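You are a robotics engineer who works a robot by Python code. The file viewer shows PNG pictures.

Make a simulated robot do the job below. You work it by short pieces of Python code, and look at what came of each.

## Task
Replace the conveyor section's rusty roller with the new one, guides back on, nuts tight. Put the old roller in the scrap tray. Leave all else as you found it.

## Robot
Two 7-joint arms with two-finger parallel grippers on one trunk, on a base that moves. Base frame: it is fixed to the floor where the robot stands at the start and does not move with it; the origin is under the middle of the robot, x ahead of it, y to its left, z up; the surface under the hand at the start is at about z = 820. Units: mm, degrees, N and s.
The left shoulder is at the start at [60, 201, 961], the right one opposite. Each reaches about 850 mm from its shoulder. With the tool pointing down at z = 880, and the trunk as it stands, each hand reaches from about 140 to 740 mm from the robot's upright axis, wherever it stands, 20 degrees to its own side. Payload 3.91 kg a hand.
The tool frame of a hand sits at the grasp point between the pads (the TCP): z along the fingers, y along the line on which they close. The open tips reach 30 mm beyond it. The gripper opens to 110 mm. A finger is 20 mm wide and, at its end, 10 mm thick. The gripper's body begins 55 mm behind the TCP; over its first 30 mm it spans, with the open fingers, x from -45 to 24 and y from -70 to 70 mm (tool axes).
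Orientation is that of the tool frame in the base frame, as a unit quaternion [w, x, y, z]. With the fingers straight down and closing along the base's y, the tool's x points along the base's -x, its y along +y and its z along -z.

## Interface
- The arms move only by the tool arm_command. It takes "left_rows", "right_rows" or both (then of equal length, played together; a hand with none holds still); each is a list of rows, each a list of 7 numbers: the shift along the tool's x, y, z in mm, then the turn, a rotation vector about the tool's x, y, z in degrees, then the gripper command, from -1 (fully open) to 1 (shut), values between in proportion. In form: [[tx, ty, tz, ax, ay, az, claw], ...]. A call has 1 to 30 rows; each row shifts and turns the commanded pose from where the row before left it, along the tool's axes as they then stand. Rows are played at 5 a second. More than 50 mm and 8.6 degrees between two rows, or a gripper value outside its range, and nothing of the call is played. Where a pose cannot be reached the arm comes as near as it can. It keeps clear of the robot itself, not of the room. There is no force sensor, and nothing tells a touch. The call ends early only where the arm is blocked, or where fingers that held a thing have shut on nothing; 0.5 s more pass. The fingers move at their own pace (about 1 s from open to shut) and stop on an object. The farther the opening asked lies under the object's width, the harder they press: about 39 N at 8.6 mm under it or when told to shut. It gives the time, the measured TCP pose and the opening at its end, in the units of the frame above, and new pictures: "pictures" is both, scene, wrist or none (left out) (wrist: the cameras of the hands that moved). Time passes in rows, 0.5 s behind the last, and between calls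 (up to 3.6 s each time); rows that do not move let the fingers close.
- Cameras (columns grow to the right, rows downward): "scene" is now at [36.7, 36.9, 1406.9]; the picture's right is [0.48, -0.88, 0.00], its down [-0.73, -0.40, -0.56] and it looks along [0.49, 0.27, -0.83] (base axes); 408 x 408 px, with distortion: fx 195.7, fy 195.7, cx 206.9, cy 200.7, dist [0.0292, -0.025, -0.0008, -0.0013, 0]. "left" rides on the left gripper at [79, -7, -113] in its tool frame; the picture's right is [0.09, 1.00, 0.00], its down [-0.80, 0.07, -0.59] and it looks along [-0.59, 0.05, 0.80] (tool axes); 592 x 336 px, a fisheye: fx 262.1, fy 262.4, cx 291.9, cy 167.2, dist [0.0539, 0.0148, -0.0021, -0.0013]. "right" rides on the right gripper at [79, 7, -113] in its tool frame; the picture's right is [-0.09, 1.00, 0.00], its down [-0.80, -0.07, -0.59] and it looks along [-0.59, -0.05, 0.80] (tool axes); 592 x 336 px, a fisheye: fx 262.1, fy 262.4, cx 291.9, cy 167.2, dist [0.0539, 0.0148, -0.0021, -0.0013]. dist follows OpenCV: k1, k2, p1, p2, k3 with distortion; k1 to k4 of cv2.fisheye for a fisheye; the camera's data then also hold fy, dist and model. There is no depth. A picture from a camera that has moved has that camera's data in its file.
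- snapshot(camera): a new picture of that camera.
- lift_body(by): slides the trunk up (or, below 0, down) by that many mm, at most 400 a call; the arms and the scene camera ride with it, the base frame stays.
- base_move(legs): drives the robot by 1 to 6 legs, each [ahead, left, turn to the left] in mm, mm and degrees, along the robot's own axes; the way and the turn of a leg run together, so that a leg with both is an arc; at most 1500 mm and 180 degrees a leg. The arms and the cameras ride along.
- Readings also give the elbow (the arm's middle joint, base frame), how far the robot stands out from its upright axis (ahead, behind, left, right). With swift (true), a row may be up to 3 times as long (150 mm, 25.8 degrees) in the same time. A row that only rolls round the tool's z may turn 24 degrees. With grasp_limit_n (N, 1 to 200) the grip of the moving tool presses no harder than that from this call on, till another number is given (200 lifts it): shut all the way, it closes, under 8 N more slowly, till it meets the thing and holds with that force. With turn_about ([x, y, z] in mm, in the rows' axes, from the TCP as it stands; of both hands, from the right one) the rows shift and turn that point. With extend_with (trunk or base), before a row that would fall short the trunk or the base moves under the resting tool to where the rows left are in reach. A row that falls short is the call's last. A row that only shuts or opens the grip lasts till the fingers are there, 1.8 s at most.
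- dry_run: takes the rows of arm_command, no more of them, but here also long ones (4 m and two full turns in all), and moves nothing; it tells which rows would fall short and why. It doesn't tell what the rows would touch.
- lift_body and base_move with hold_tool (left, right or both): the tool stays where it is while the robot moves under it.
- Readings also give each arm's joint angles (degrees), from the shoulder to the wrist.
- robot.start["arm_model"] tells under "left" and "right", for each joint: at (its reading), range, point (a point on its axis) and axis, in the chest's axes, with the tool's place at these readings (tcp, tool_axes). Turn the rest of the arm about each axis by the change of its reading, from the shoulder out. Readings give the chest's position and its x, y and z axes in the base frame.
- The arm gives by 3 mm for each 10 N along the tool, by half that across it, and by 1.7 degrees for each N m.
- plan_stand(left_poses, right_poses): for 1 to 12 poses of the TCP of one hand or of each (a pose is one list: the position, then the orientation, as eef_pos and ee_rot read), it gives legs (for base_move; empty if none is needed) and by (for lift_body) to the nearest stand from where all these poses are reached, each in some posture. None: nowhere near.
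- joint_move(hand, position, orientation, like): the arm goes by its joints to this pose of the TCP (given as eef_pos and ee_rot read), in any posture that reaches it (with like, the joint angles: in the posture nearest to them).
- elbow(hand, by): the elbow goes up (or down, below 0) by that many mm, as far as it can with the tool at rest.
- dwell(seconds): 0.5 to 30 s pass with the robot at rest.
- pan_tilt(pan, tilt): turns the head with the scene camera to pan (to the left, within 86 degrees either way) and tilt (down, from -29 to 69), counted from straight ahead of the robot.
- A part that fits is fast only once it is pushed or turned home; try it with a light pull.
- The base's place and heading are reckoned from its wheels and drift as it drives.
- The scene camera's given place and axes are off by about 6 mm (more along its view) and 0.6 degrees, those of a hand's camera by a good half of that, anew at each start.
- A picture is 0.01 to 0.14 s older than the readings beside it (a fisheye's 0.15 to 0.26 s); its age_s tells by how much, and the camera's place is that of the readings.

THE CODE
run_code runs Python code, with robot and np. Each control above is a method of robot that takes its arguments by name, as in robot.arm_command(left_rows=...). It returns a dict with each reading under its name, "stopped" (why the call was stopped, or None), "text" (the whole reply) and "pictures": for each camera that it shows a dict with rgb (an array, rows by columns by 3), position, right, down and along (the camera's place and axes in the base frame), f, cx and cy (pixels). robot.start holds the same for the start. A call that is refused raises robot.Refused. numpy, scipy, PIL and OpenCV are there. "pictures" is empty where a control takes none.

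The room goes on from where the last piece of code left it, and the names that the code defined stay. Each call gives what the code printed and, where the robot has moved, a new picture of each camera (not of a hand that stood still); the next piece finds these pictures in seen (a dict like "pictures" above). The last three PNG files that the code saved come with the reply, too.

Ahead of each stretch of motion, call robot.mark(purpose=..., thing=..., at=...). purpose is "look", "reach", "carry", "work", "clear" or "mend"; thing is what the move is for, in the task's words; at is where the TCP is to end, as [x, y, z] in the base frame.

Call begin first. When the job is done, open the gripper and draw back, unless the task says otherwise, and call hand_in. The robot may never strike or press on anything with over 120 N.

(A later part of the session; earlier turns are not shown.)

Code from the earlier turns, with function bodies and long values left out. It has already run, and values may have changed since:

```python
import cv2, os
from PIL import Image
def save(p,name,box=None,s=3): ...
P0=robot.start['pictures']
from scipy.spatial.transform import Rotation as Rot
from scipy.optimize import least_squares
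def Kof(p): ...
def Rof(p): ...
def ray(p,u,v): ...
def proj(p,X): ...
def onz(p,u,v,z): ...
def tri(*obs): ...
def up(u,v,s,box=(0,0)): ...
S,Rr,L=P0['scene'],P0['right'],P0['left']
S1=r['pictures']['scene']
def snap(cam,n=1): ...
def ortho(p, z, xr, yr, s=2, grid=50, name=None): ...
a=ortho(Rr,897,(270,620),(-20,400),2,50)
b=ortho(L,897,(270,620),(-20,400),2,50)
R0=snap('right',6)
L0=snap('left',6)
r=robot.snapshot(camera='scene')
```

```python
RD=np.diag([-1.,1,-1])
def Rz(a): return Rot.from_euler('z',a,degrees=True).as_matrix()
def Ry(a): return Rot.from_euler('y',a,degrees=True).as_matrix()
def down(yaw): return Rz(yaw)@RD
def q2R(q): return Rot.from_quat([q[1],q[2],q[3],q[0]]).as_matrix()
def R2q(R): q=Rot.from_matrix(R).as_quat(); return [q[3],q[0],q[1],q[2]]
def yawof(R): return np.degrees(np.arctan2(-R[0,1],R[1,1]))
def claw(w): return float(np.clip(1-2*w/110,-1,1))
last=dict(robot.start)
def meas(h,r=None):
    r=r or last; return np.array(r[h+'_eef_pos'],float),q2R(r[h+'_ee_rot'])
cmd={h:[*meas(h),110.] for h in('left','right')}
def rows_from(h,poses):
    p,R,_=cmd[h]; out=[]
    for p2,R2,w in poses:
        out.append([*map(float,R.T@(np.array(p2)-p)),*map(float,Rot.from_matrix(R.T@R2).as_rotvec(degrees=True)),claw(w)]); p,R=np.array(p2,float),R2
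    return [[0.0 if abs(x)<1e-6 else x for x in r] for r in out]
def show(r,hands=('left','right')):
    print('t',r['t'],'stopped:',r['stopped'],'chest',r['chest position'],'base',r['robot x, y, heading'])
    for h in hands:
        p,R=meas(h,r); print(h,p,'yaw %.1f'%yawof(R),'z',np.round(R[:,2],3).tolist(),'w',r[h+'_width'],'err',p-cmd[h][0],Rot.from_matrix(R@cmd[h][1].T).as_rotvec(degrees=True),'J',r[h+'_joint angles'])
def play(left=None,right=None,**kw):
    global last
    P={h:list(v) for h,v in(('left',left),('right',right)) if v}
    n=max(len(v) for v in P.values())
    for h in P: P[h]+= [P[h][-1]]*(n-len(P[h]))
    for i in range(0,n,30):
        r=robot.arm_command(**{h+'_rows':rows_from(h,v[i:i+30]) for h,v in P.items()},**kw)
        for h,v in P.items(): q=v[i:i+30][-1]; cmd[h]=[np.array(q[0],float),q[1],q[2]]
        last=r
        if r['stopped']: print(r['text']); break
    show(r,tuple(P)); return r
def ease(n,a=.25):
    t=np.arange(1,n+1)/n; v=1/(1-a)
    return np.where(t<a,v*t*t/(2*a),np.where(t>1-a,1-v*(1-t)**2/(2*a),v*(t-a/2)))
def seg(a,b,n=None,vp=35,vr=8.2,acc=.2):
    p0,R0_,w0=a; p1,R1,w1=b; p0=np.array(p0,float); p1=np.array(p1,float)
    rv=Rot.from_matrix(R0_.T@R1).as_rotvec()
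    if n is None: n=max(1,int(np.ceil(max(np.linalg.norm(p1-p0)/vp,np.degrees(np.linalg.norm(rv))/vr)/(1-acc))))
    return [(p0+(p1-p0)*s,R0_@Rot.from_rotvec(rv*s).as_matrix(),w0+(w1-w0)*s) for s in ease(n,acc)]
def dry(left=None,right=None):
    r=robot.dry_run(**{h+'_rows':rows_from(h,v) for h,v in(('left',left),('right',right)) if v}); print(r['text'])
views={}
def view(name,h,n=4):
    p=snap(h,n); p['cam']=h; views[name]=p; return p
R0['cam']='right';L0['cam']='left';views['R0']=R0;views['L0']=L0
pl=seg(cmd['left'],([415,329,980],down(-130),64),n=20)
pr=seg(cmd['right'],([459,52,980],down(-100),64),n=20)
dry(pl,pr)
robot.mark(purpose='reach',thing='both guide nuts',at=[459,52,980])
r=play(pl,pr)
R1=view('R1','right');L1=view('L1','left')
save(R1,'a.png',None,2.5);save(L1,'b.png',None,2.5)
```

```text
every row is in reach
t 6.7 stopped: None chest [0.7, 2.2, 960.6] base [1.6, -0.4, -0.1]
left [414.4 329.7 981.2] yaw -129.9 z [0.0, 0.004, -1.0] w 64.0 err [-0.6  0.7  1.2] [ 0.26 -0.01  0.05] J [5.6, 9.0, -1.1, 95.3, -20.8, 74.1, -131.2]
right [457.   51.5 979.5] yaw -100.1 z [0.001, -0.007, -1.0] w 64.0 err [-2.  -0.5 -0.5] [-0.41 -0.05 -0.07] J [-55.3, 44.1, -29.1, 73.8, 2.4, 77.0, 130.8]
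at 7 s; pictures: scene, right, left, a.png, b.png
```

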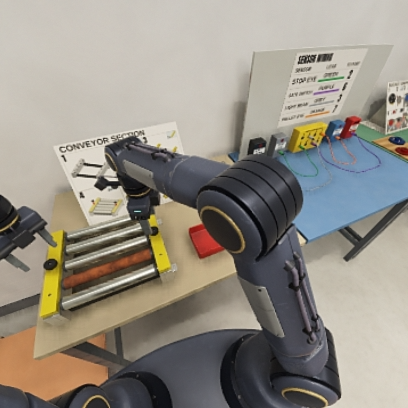

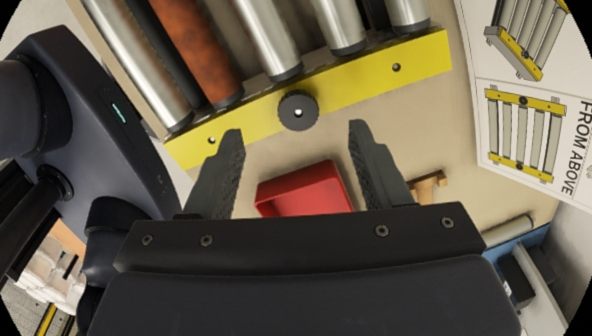

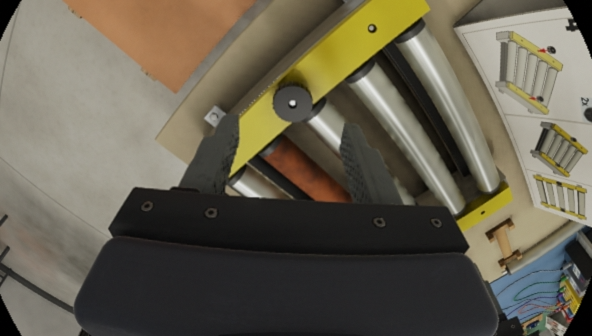

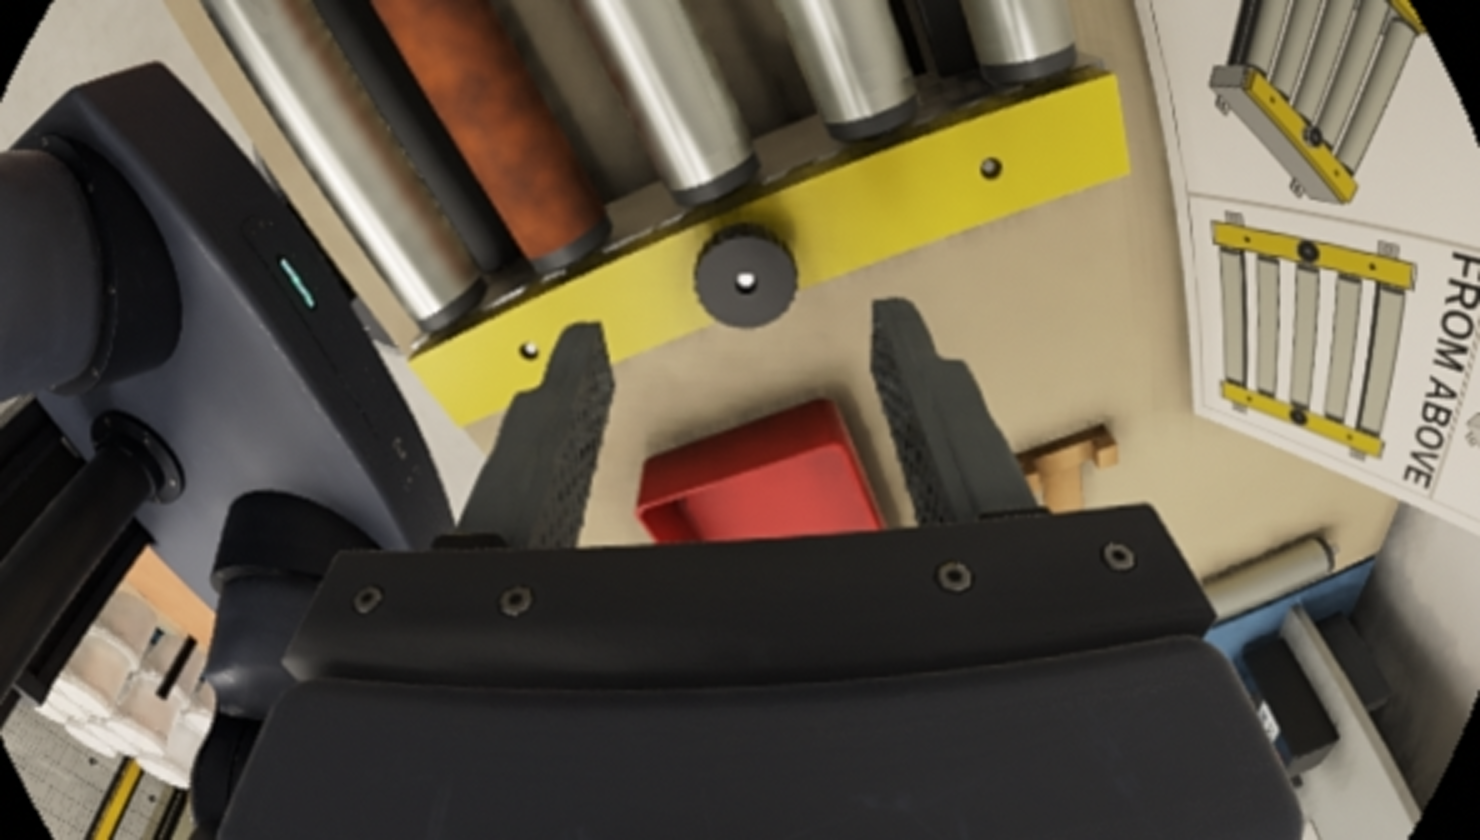

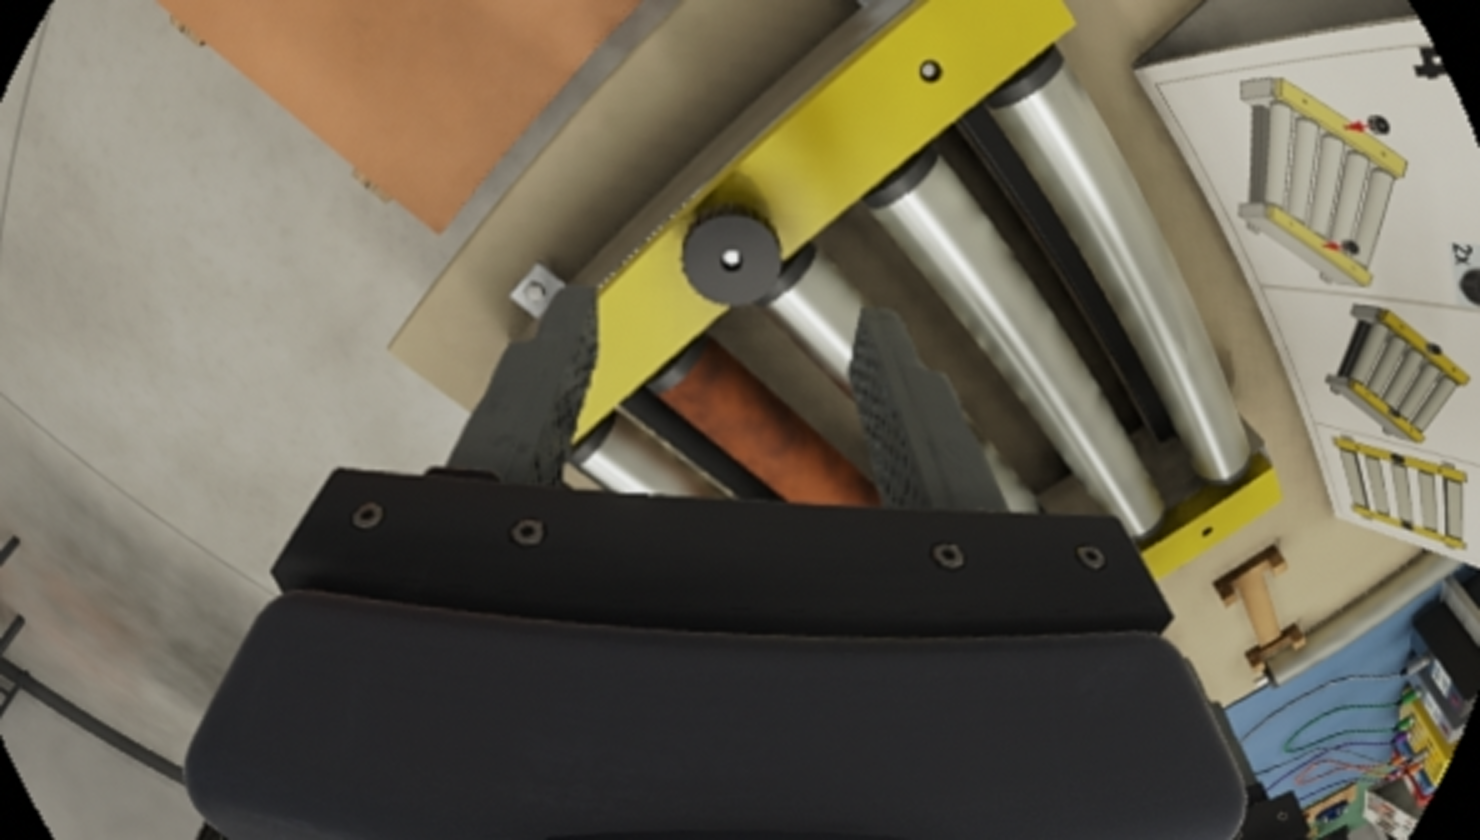

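```python
obs={}
def add(v,s,box=(0,0),**k):
    for n,(a,b) in k.items(): obs[(v,n)]=up(a,b,s,box)
add('R0',7,(290,10),nutR=(461,1086),hRn=(367,517),hRf=(482,1380),gRno=(172,191),gRni=(443,145))
add('R0',7,(500,0),nutL=(456,859),hLn=(488,381),hLf=(274,1161),gLni=(463,100),gLfi=(157,1342),gLfo=(265,1310))
add('L0',8,(240,30),nutL=(327,946),hLn=(288,471),hLf=(365,1232),gLni=(157,203),gLno=(371,186))
add('L0',2.5,nutR=(288,399),hRn=(253,279),gRno=(210,215),tab=(797,6))
add('R1',2.5,nutR=(745,283),hRn=(528,351),hRf=(991,168),gRfo=(1130,174),gRfi=(1115,73),gRni=(408,364),gRno=(460,427))
add('L1',2.5,nutL=(731,260),hLf=(930,71),hRf=(1207,531),gLfi=(1075,23),tab=(388,348),gRfo=(1281,499))
add('R1',2.5,s1=(367,598),s2=(515,601),s3=(954,577),s4=(1118,556))
add('L1',2.5,s1=(367,515),s2=(528,532),s3=(948,555),s4=(1091,556))
def sheet(keys,name,h=8,s=12,cols=8):
    T=[]
    for v,n in keys:
        u,w=obs[(v,n)]; N=2*h*s
        M=np.array([[1/s,0,u-(N-1)/2/s],[0,1/s,w-(N-1)/2/s]])
        t=cv2.warpAffine(views[v]['rgb'],M,(N,N),flags=cv2.INTER_CUBIC|cv2.WARP_INVERSE_MAP)
        t=t.astype(float); t=((t-t.min())/(t.max()-t.min()+1e-6))**.6*255; t=np.ascontiguousarray(t.astype(np.uint8))
        cv2.drawMarker(t,(N//2,N//2),(255,0,0),0,16,1); cv2.circle(t,(N//2,N//2),4*s,(0,255,255),1);cv2.putText(t,v+' '+n,(2,14),0,.5,(255,0,255),1); T.append(t)
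    while len(T)%cols: T.append(T[0]*0)
    Image.fromarray(np.vstack([np.hstack(T[i:i+cols]) for i in range(0,len(T),cols)])).save(name)
sheet(list(obs),'a.png')
print(R1['position'],L1['position'])
for h,p in(('right',R1),('left',L1)):
    P,R=meas(h); print(R.T@(p['position']-P),np.round(R.T@Rof(p),4).tolist())
for h,p in(('right',Rr),('left',L)):
    P,R=meas(h,robot.start); print(R.T@(p['position']-P),np.round(R.T@Rof(p),4).tolist())
print(robot.snapshot(camera='right').keys())
```

```text
[ 478.1  129.9 1091.3] [ 458.9  394.  1094.5]
[  80.11    7.3  -112.34] [[-0.0879, -0.8014, -0.5917], [0.9962, -0.0715, -0.0512], [-0.0013, -0.5939, 0.8045]]
[  78.26   -7.48 -113.01] [[0.0874, -0.8007, -0.5927], [0.9962, 0.069, 0.0539], [-0.0023, -0.5952, 0.8036]]
[  79.5     8.12 -111.98] [[-0.0889, -0.8024, -0.5901], [0.996, -0.0696, -0.0554], [0.0033, -0.5926, 0.8054]]
[  78.91   -5.58 -112.73] [[0.0894, -0.8, -0.5932], [0.9959, 0.0713, 0.0539], [-0.0008, -0.5957, 0.8032]]
dict_keys(['stopped', 'text', 'taken', 'pictures'])
at 7 s; pictures: a.png
```

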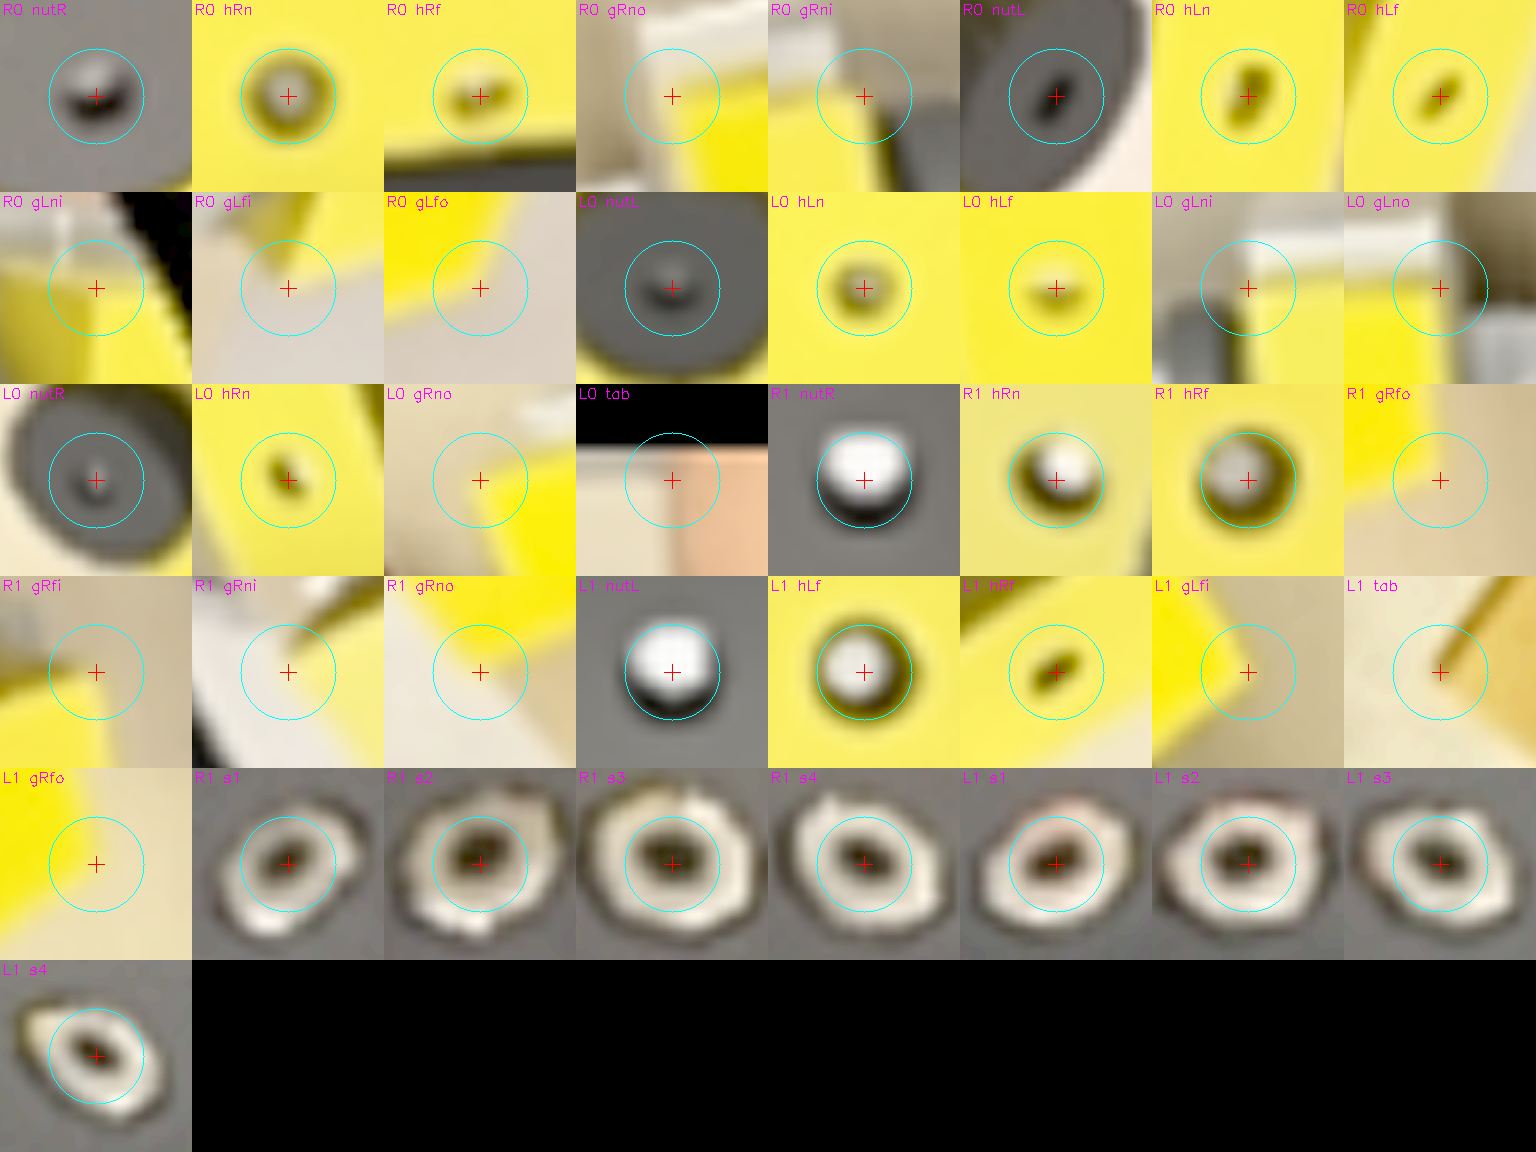

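```python
def orth(M):
    U,_,V=np.linalg.svd(M); return U@V
mlog={'left':[],'right':[]}
def logm(h,p,r=None):
    P,R=meas(h,r); mlog[h].append((R.T@(p['position']-P),R.T@Rof(p)))
logm('right',R1);logm('left',L1);logm('right',Rr,robot.start);logm('left',L,robot.start)
def mount(h):
    t=np.mean([m[0] for m in mlog[h]]+[np.array([79,7 if h=='right' else -7,-113.])]*3,0); return t,orth(np.mean([m[1] for m in mlog[h]],0))
def toolof(p):
    t,M=mount(p['cam']); R=orth(Rof(p))@M.T; return p['position']-R@t,R
cal={'left':np.zeros(6),'right':np.zeros(6)}
def corr(p,c=None,e=None):
    c=cal[p['cam']] if c is None else c
    q=dict(p); Rc=orth(Rof(p)); pos=p['position']+Rc@c[:3]; Rc=Rc@Rot.from_rotvec(c[3:],degrees=True).as_matrix()
    if e is not None: pos=pos+e[:3]; Rc=Rot.from_rotvec(e[3:],degrees=True).as_matrix()@Rc
    q['position']=pos; q['right'],q['down'],q['along']=Rc.T; return q
def intool(p,c=None):
    t,M=mount(p['cam']); q=dict(p); q['position']=t; q['right'],q['down'],q['along']=M.T; return corr(q,c)
obs[('R0','gRno')]=(obs[('R0','gRno')][0]+.2,obs[('R0','gRno')][1]+.3)
def BA(verbose=True,flat=('h','g')):
    global pts,verr
    names=sorted({n for v,n in obs if n[0]!='s' and sum(1 for a,b in obs if b==n)>1}|{n for v,n in obs if n[0] in flat})
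    vs=sorted({v for v,n in obs})
    X0=[]
    for n in names:
        o=[(views[v],*obs[(v,m)]) for v,m in obs if m==n]
        X0.append(tri(*o)[0] if len(o)>1 else onz(*o[0],897))
    x0=np.r_[np.zeros(12+6*len(vs)),np.ravel(X0),24,-60,30,60,897]
    def un(x): return {'left':x[:6],'right':x[6:12]},dict(zip(vs,x[12:12+6*len(vs)].reshape(-1,6))),dict(zip(names,x[12+6*len(vs):-5].reshape(-1,3))),x[-5:]
    def f(x,rep=False):
        c,e,X,s=un(x); res=[]
        V={v:corr(views[v],c[views[v]['cam']],e[v]) for v in vs}
        for (v,n),uv in obs.items():
            if n in X: d=proj(V[v],X[n])[0]-uv; res+=list(d/(.3 if n[0] in 'hnp' else .6))
            elif n[0]=='s':
                y={'s1':-s[3],'s2':-s[2],'s3':s[2],'s4':s[3]}[n]
                d=proj(intool(views[v],c[views[v]['cam']]),[s[0],y,s[1]])[0]-uv; res+=list(d/.6)
            else: continue
            if rep and np.abs(d).max()>.7: print(v,n,d)
        for h in c: res+=list(c[h][:3]/2.5)+list(c[h][3:]/.3)
        for v in e: res+=list(e[v][:3]/.35)+list(e[v][3:]/.06)
        for n in X:
            if n[0] in flat: res.append((X[n][2]-s[4])/.2)
        return np.array(res)
    sol=least_squares(f,x0,loss='soft_l1',f_scale=2); c,verr,pts,s=un(sol.x); cal.update(c)
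    sd=un(np.sqrt(np.diag(np.linalg.pinv(sol.jac.T@sol.jac))))
    if verbose:
        f(sol.x,True); print('cost',2*sol.cost,'dof',len(sol.fun)-len(x0)); print(c,sd[0]); print('s',s,sd[3])
        for n in pts: print(n,pts[n],sd[2][n])
BA()
for v in('R1','L1'): print(v,toolof(views[v])[0],verr[v])
```

```text
R0 gRni [-0.71  0.16]
L0 gRno [-0.72 -0.07]
L1 gRfo [0.75 0.17]
cost 28.32605753124127 dof 44
{'left': array([ 0.24,  0.96, -2.93, -0.02,  0.06,  0.11]), 'right': array([-2.1 , -3.24,  1.24, -0.34, -0.05, -0.09])} {'left': array([0.5 , 1.32, 1.67, 0.13, 0.1 , 0.09]), 'right': array([0.35, 1.35, 1.66, 0.15, 0.1 , 0.09])}
s [ 22.73 -63.71  25.51  46.53 893.36] [3.23 3.39 1.43 2.61 2.13]
gLfi [546.4  333.76 893.38] [0.7  0.72 2.14]
gLfo [541.71 367.56 893.36] [1.57 2.07 2.14]
gLni [290.31 294.43 893.34] [0.63 0.76 2.14]
gLno [285.05 328.19 893.36] [0.9  0.86 2.14]
gRfi [585.78  86.34 893.36] [0.83 0.65 2.14]
gRfo [590.54  52.44 893.35] [0.83 0.71 2.14]
gRni [328.53  46.82 893.39] [0.61 0.6  2.14]
gRno [333.51  13.75 893.3 ] [0.62 0.56 2.14]
hLf [497.6  343.02 893.32] [0.47 0.55 2.14]
hLn [334.22 318.11 893.37] [0.46 0.53 2.13]
hRf [541.54  62.45 893.34] [0.55 0.45 2.14]
hRn [377.21  37.44 893.44] [0.42 0.41 2.13]
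nutL [416.02 330.88 911.36] [0.41 0.48 2.15]
nutR [459.27  49.94 910.82] [0.39 0.4  2.17]
tab [219.47 368.1  816.69] [1.09 0.83 2.84]
R1 [457.42  52.11 979.23] [-0.06 -0.03 -0.22  0.01  0.01 -0.01]
L1 [413.55 329.72 981.23] [ 0.15 -0.13  0.1  -0.01 -0.02  0.02]
at 7 s; pictures: none, as the robot has not moved
```

```python
def crop(p,box,s,g=1.):
    im=p['rgb'][box[1]:box[3],box[0]:box[2]]
    im=cv2.resize(im,None,fx=s,fy=s,interpolation=cv2.INTER_CUBIC)
    return np.ascontiguousarray((255*(im/255.)**g).astype(np.uint8))
def draw(im,uv,box,s,col=(255,0,0),closed=False):
    q=((np.array(uv)-box[:2]+.5)*s-.5)
    if len(q)==1: cv2.drawMarker(im,tuple(int(round(x)) for x in q[0]),col,0,12,1)
    else: cv2.polylines(im,[np.round(q*8).astype(np.int32)],closed,col,1,cv2.LINE_AA,3)
T=[]
for v,w in(('R0',110.1),('R1',64),('L0',110),('L1',64)):
    q=intool(views[v])
    for sg in(-1,1):
        c=proj(q,[0,sg*w/2,22])[0].astype(int); box=(c[0]-22,c[1]-22,c[0]+22,c[1]+38)
        im=crop(q,box,9,.7)
        for z in(30,20,10,0): draw(im,proj(q,[[10,sg*w/2,z],[-10,sg*w/2,z]]),box,9)
        T.append(im)
Image.fromarray(np.vstack([np.hstack(T[:4]),np.hstack(T[4:])])).save('a.png')
```

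```text
at 7 s; pictures: a.png
```

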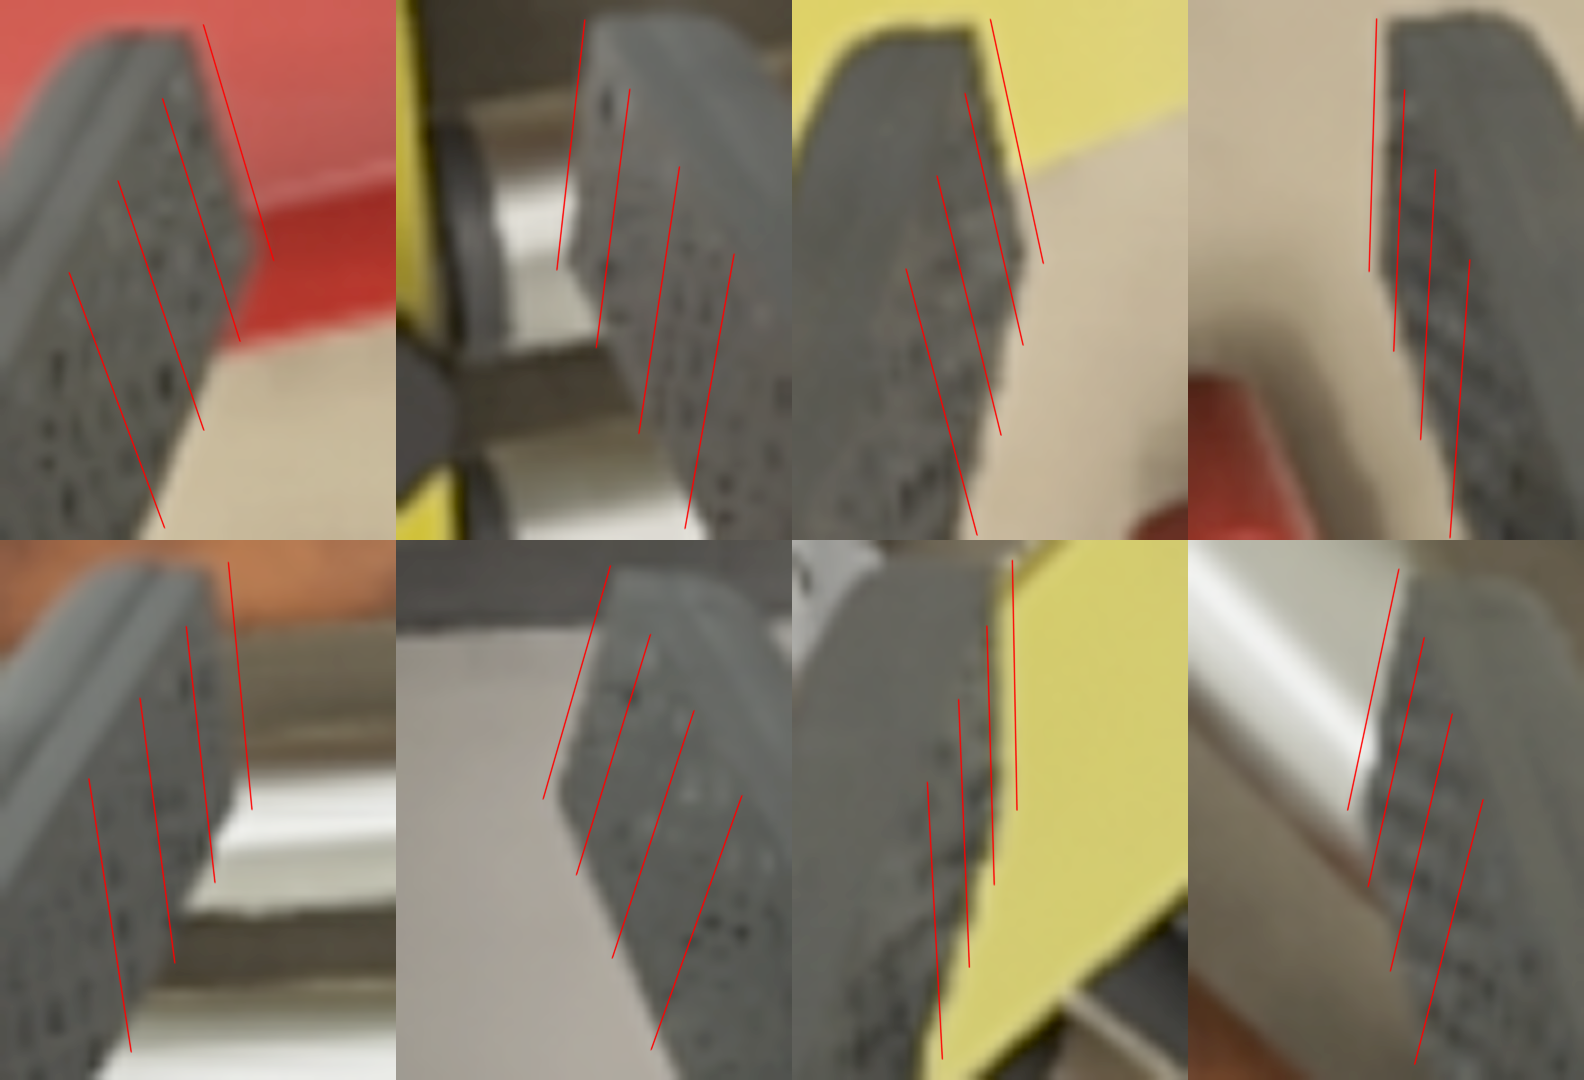

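```python
def tool(h):
    p=robot.snapshot(camera=h)['pictures'][h]; p['cam']=h; return toolof(p)
def sync(h):
    P,R=tool(h); cmd[h][0],cmd[h][1]=P,R
sync('left');sync('right')
NL=np.array([416.0,330.8,927.]);NR=np.array([459.3,49.9,927.])
pl=seg(cmd['left'],(NL,down(-160),48),n=6)
pr=seg(cmd['right'],(NR,down(-130),48),n=6)
dry(pl,pr)
robot.mark(purpose='reach',thing='both guide nuts',at=NR.tolist())
r=play(pl,pr)
R2=view('R2','right');L2=view('L2','left');logm('right',R2);logm('left',L2)
for p in(R2,L2): P,R=toolof(p); print(P,yawof(R),np.round(R[:,2],4).tolist())
def circ(c,r,n=48):
    a=np.linspace(0,2*np.pi,n); return np.c_[c[0]+r*np.cos(a),c[1]+r*np.sin(a),np.full(n,c[2])]
T=[]
for p,n in((R2,'nutR'),(L2,'nutL')):
    box=(230,90,360,210); im=crop(p,box,6,.7); q=corr(p)
    draw(im,proj(q,circ(pts[n],16)),box,6); draw(im,proj(q,pts[n]),box,6); draw(im,proj(intool(p),[[0,0,10],[0,0,30]]),box,6,(0,255,0)); T.append(im)
Image.fromarray(np.hstack(T)).save('a.png')
```

```text
every row is in reach
t 8.4 stopped: None chest [0.8, 2.3, 960.6] base [1.6, -0.4, -0.1]
left [416.2 329.3 928. ] yaw -160.0 z [-0.003, -0.005, -1.0] w 49.0 err [ 0.2 -1.5  1. ] [-0.27  0.19  0.04] J [10.3, 12.5, 0.6, 100.8, -21.9, 64.8, -160.6]
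right [458.4  48.4 928.3] yaw -129.9 z [-0.005, 0.002, -1.0] w 49.0 err [-0.9 -1.5  1.3] [0.11 0.3  0.05] J [-57.5, 48.1, -35.3, 79.7, 9.0, 68.9, 155.8]
[457.23  48.89 927.36] -129.99407994618443 [-0.0041, 0.0015, -1.0]
[416.08 330.43 926.94] -160.00910034579593 [-0.0019, -0.0022, -1.0]
at 8 s; pictures: scene, right, left, a.png
```

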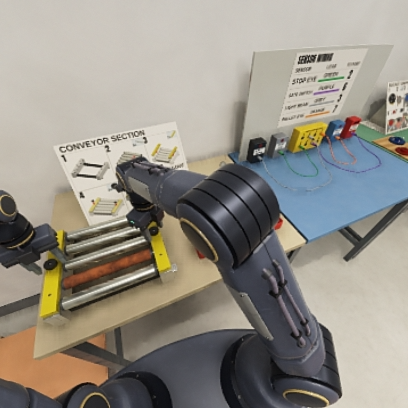

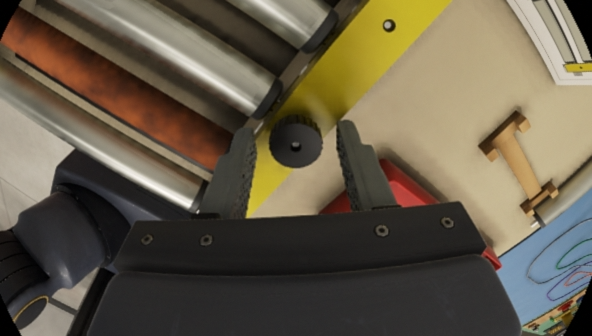

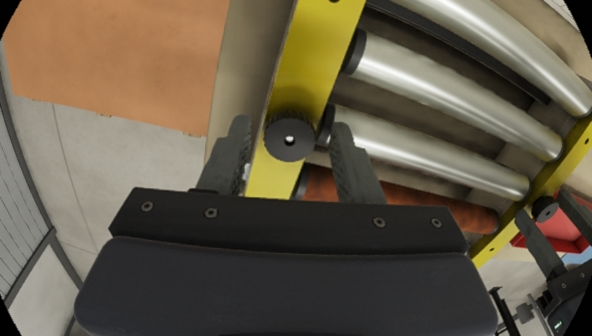

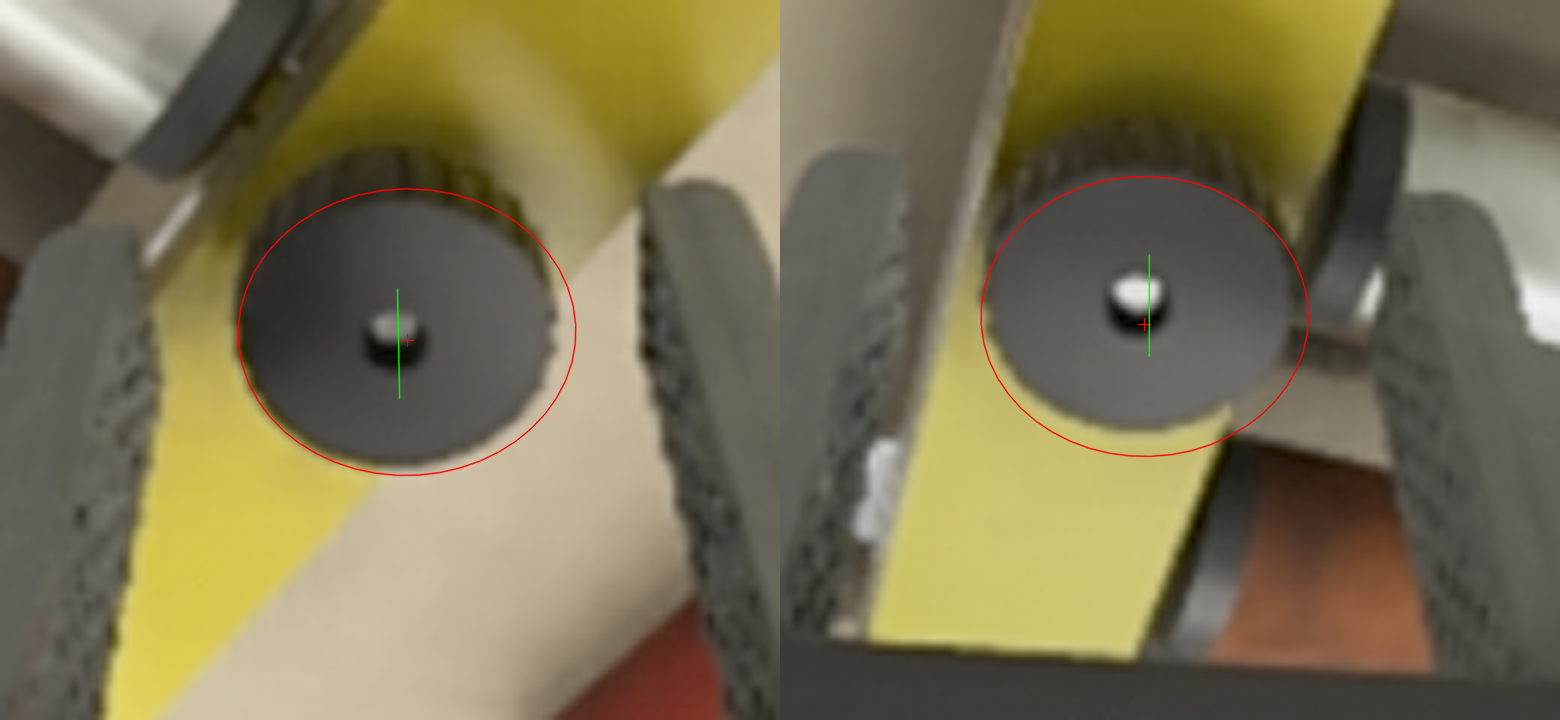

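```python
add('R2',6,(230,90),nutR=(395,340)); add('L2',6,(230,90),nutL=(1138-780,304))
def fuse(p,r=None):
    # average the camera's pose and the arm's reading (independent noise)
    h=p['cam']; P,R=toolof(p); P2,R2_=meas(h,r); P=(P+P2)/2; R=orth(R+R2_); t,M=mount(h)
    p['raw']=(p['position'],Rof(p)); p['position']=P+R@t; p['right'],p['down'],p['along']=(R@M).T; p['tool']=(P,R)
fuse(R2);fuse(L2)
save(R2,'b.png',None,2.5);save(L2,'c.png',None,2.5)
for h in mlog:
    print([m[0] for m in mlog[h]])
```

```text
[array([  78.26,   -7.48, -113.01]), array([  78.91,   -5.58, -112.73]), array([  78.89,   -7.83, -111.89])]
[array([  80.11,    7.3 , -112.34]), array([  79.5 ,    8.12, -111.98]), array([  78.8 ,    5.76, -111.58])]
at 8 s; pictures: b.png, c.png
```

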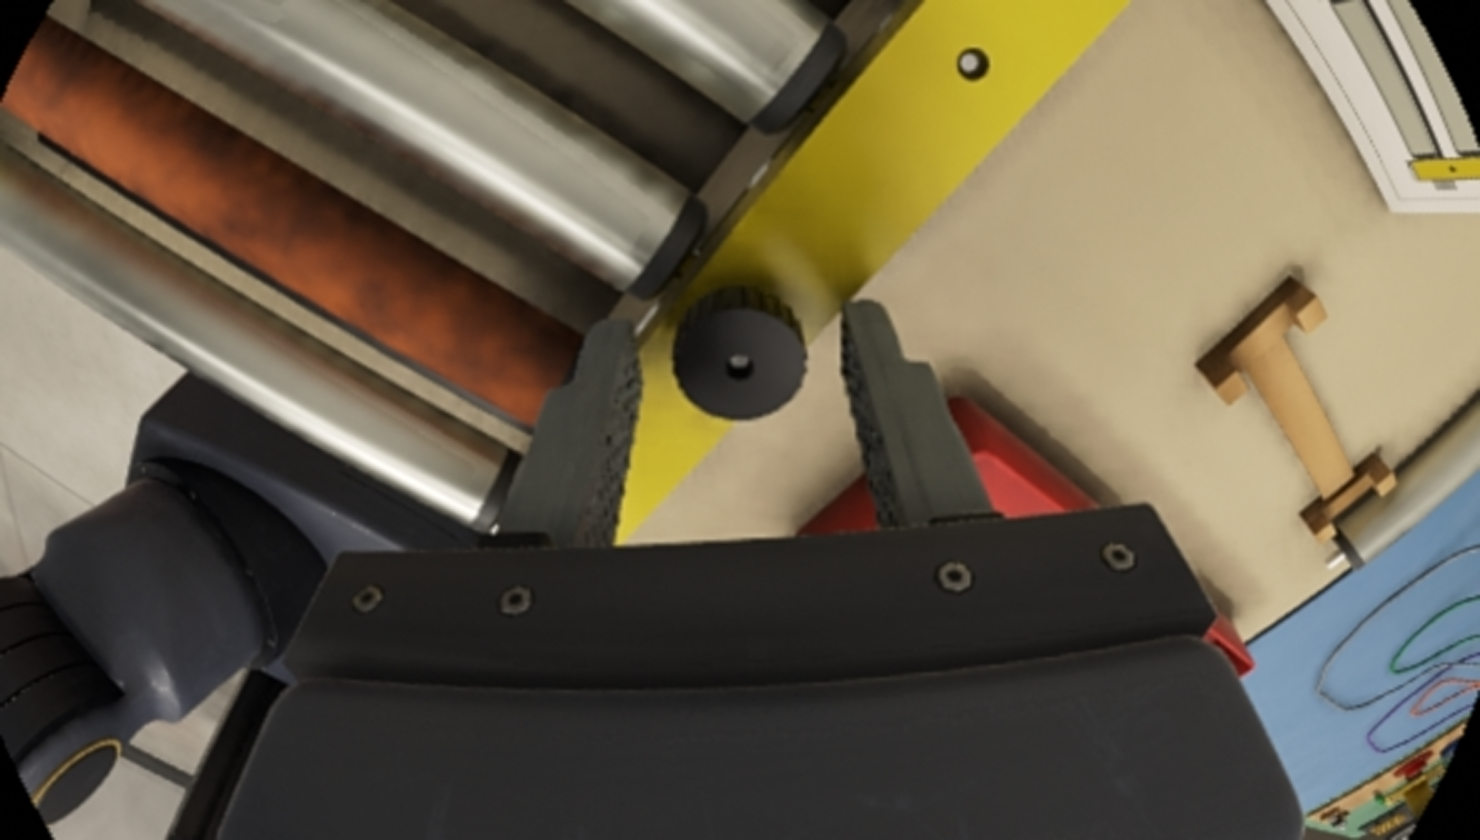

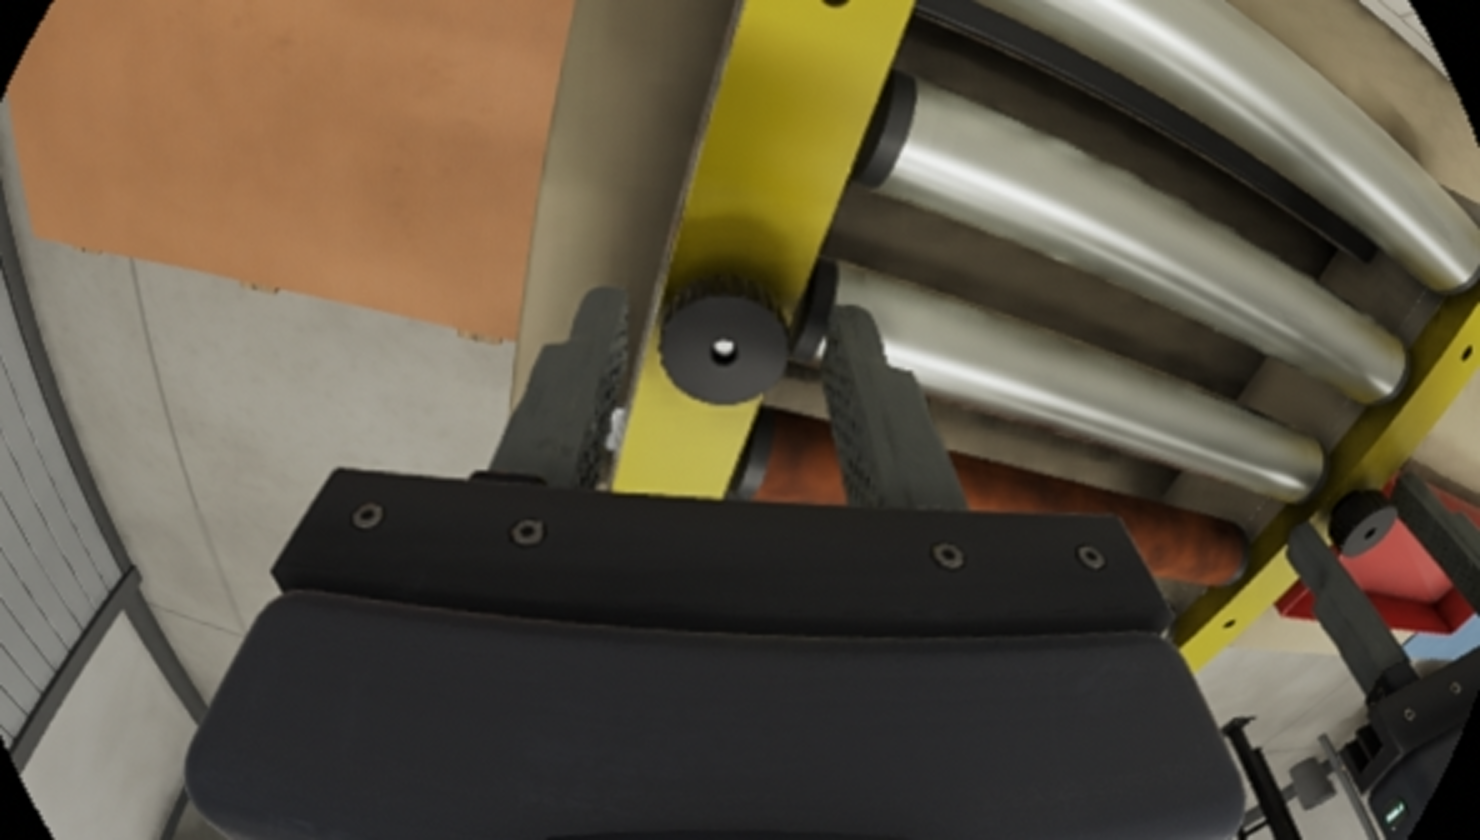

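```python
add('R2',2.5,hRf=(973,63.5)); add('L2',2.5,hRf=(1467,353),hRn=(1230,624),nutR=(1370,533))
import inspect
PS,RS=.6,.12
def BA(verbose=True,flat=('h','g')):
    global pts,verr
    names=sorted({n for v,n in obs if n[0]!='s' and sum(1 for a,b in obs if b==n)>1}|{n for v,n in obs if n[0] in flat})
    vs=sorted({v for v,n in obs}); X0=[]
    for n in names:
        o=[(views[v],*obs[(v,m)]) for v,m in obs if m==n]
        X0.append(tri(*o)[0] if len(o)>1 else onz(*o[0],894))
    x0=np.r_[np.zeros(12+6*len(vs)),np.ravel(X0),24,-60,30,60,894]
    def un(x): return {'left':x[:6],'right':x[6:12]},dict(zip(vs,x[12:12+6*len(vs)].reshape(-1,6))),dict(zip(names,x[12+6*len(vs):-5].reshape(-1,3))),x[-5:]
    def f(x,rep=False):
        c,e,X,s=un(x); res=[]
        V={v:corr(views[v],c[views[v]['cam']],e[v]) for v in vs}
        for (v,n),uv in obs.items():
            if n in X: d=proj(V[v],X[n])[0]-uv; res+=list(d/(.3 if n[0] in 'hnp' else .6))
            elif n[0]=='s':
                y={'s1':-s[3],'s2':-s[2],'s3':s[2],'s4':s[3]}[n]
                d=proj(intool(views[v],c[views[v]['cam']]),[s[0],y,s[1]])[0]-uv; res+=list(d/.6)
            else: continue
            if rep and np.abs(d).max()>.7: print(v,n,d)
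        for h in c: res+=list(c[h][:3]/2.)+list(c[h][3:]/.25)
        for v in e: res+=list(e[v][:3]/PS)+list(e[v][3:]/RS)
        for n in X:
            if n[0] in flat: res.append((X[n][2]-s[4])/.2)
        return np.array(res)
    sol=least_squares(f,x0,loss='soft_l1',f_scale=2); c,verr,pts,s=un(sol.x); cal.update(c)
    sd=un(np.sqrt(np.diag(np.linalg.pinv(sol.jac.T@sol.jac))))
    if verbose:
        f(sol.x,True); print('cost',2*sol.cost,'dof',len(sol.fun)-len(x0)); print(c); print('s',s,sd[3])
        for n in pts: print(n,pts[n],sd[2][n])
BA()
def V(v): return corr(views[v],None,verr.get(v))
def toolV(v):
    p=views[v]; return toolof(corr(p,np.zeros(6),verr[v]))
for v,n in(('R2','nutR'),('L2','nutL')):
    P,R=toolV(v); print(v,P,'nut-tool',pts[n]-P,'in tool',R.T@(pts[n]-P))
print(verr)
```

```text
R0 gRni [-0.74  0.14]
R1 gRni [-0.39 -0.71]
cost 33.67042595699144 dof 56
{'left': array([ 0.52,  1.46, -2.46,  0.04,  0.02,  0.13]), 'right': array([-1.74, -2.84,  1.54, -0.22, -0.11, -0.08])}
s [ 22.47 -63.58  25.4   46.32 893.26] [3.3  3.35 1.49 2.72 1.83]
gLfi [546.75 333.33 893.27] [0.78 0.77 1.84]
gLfo [541.74 366.82 893.26] [1.6  2.09 1.84]
gLni [290.74 294.53 893.25] [0.69 0.81 1.84]
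gLno [285.48 328.29 893.26] [0.94 0.92 1.84]
gRfi [585.38  85.98 893.26] [0.91 0.73 1.84]
gRfo [590.12  52.21 893.24] [0.91 0.79 1.84]
gRni [328.74  46.99 893.3 ] [0.65 0.69 1.84]
gRno [333.66  13.94 893.21] [0.66 0.64 1.84]
hLf [497.98 342.71 893.21] [0.57 0.63 1.84]
hLn [334.67 318.13 893.27] [0.53 0.61 1.84]
hRf [541.23  62.18 893.22] [0.58 0.5  1.83]
hRn [377.32  37.54 893.39] [0.46 0.5  1.84]
nutL [416.52 330.76 911.06] [0.48 0.55 1.84]
nutR [459.17  50.06 911.07] [0.45 0.47 1.82]
tab [219.9  368.29 815.96] [1.14 0.94 2.69]
R2 [458.06  48.71 927.95] nut-tool [  1.11   1.35 -16.88] in tool [ 1.77  0.07 16.88]
L2 [415.84 329.52 927.77] nut-tool [  0.68   1.23 -16.71] in tool [ 1.12 -0.95 16.71]
{'L0': array([-0.15,  0.06,  0.22, -0.02, -0.03, -0.05]), 'L1': array([ 0.49,  0.11,  0.01, -0.02, -0.08, -0.03]), 'L2': array([-0.34, -0.26,  0.3 ,  0.03,  0.01,  0.11]), 'R0': array([ 0.01,  0.15, -0.07,  0.01, -0.04,  0.02]), 'R1': array([-0.19, -0.17, -0.67,  0.01,  0.04, -0.06]), 'R2': array([0.19, 0.1 , 0.13, 0.01, 0.  , 0.06])}
at 8 s; pictures: none, as the robot has not moved
```

```python
for h,v in(('right','R2'),('left','L2')):
    P,R=toolV(v); cmd[h][0]=P; cmd[h][1]=orth(R+cmd[h][1])
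NR=np.r_[pts['nutR'][:2],927.3];NL=np.r_[pts['nutL'][:2],927.3]
def roll(a,deg,w=None,vr=23,acc=.12):
    p,R,w0=a; w=w0 if w is None else w
    n=int(np.ceil(abs(deg)/vr/(1-acc)))
    return [(p,R@Rz(-deg*s),w) for s in ease(n,acc)]   # deg>0: anticlockwise seen from above
def grip(a,w): return [(a[0],a[1],w)]
pl=[(NL,down(-160),40)];pl+=grip(pl[-1],0)
pr=[(NR,down(-130),40)];pr+=grip(pr[-1],0)
robot.mark(purpose='reach',thing='both guide nuts',at=NR.tolist())
r=play(pl,pr)
def look(tag,hands=('right','left'),n=4):
    out=[]
    for h in hands:
        p=view(h[0].upper()+str(tag),h,n); logm(h,p); fuse(p); out.append(p)
    return out
R3,L3=look(3)
robot.mark(purpose='work',thing='both guide nuts (unscrew)',at=NR.tolist())
pl=roll(cmd['left'],315);pr=roll(cmd['right'],315)
dry(pl,pr)
r=play(pl,pr)
R4,L4=look(4)
def nutsheet(ps,name,box=(235,90,355,200),s=6):
    T=[]
    for p in ps:
        im=crop(p,box,s,.7); draw(im,proj(intool(p),[[0,0,10],[0,0,30]]),box,s,(0,255,0)); draw(im,proj(intool(p),circ([0,0,16],15)),box,s); T.append(im)
    Image.fromarray(np.vstack([np.hstack(T[i:i+2]) for i in range(0,len(T),2)])).save(name)
nutsheet([R3,L3,R4,L4],'a.png')
```

```text
t 9.4 stopped: None chest [0.8, 2.1, 960.6] base [1.6, -0.4, -0.1]
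left [417.3 331.1 927.7] yaw -159.9 z [0.001, -0.004, -1.0] w 29.1 err [0.78 0.34 0.4 ] [-0.23 -0.04  0.15] J [10.5, 12.6, 0.5, 100.7, -21.6, 64.6, -161.0]
right [460.9  49.8 927.3] yaw -129.9 z [-0.004, 0.005, -1.0] w 29.1 err [ 1.73 -0.26  0.  ] [0.26 0.25 0.05] J [-57.2, 48.5, -35.2, 79.2, 9.2, 68.9, 155.6]
every row is in reach
t 13.0 stopped: None chest [1.0, 1.8, 961.1] base [1.6, -0.4, -0.1]
left [417.1 330.3 928.1] yaw 155.0 z [0.001, -0.004, -1.0] w 28.7 err [ 0.58 -0.46  0.8 ] [-0.25 -0.06  0.04] J [-24.4, 15.9, -41.4, 100.6, -9.8, 62.2, 143.7]
right [460.   49.8 927.8] yaw -175.0 z [-0.002, 0.002, -1.0] w 28.9 err [ 0.83 -0.26  0.5 ] [0.11 0.12 0.04] J [-16.0, 48.2, 34.3, 79.2, -40.2, 78.1, -125.8]
at 13 s; pictures: scene, right, left, a.png
```

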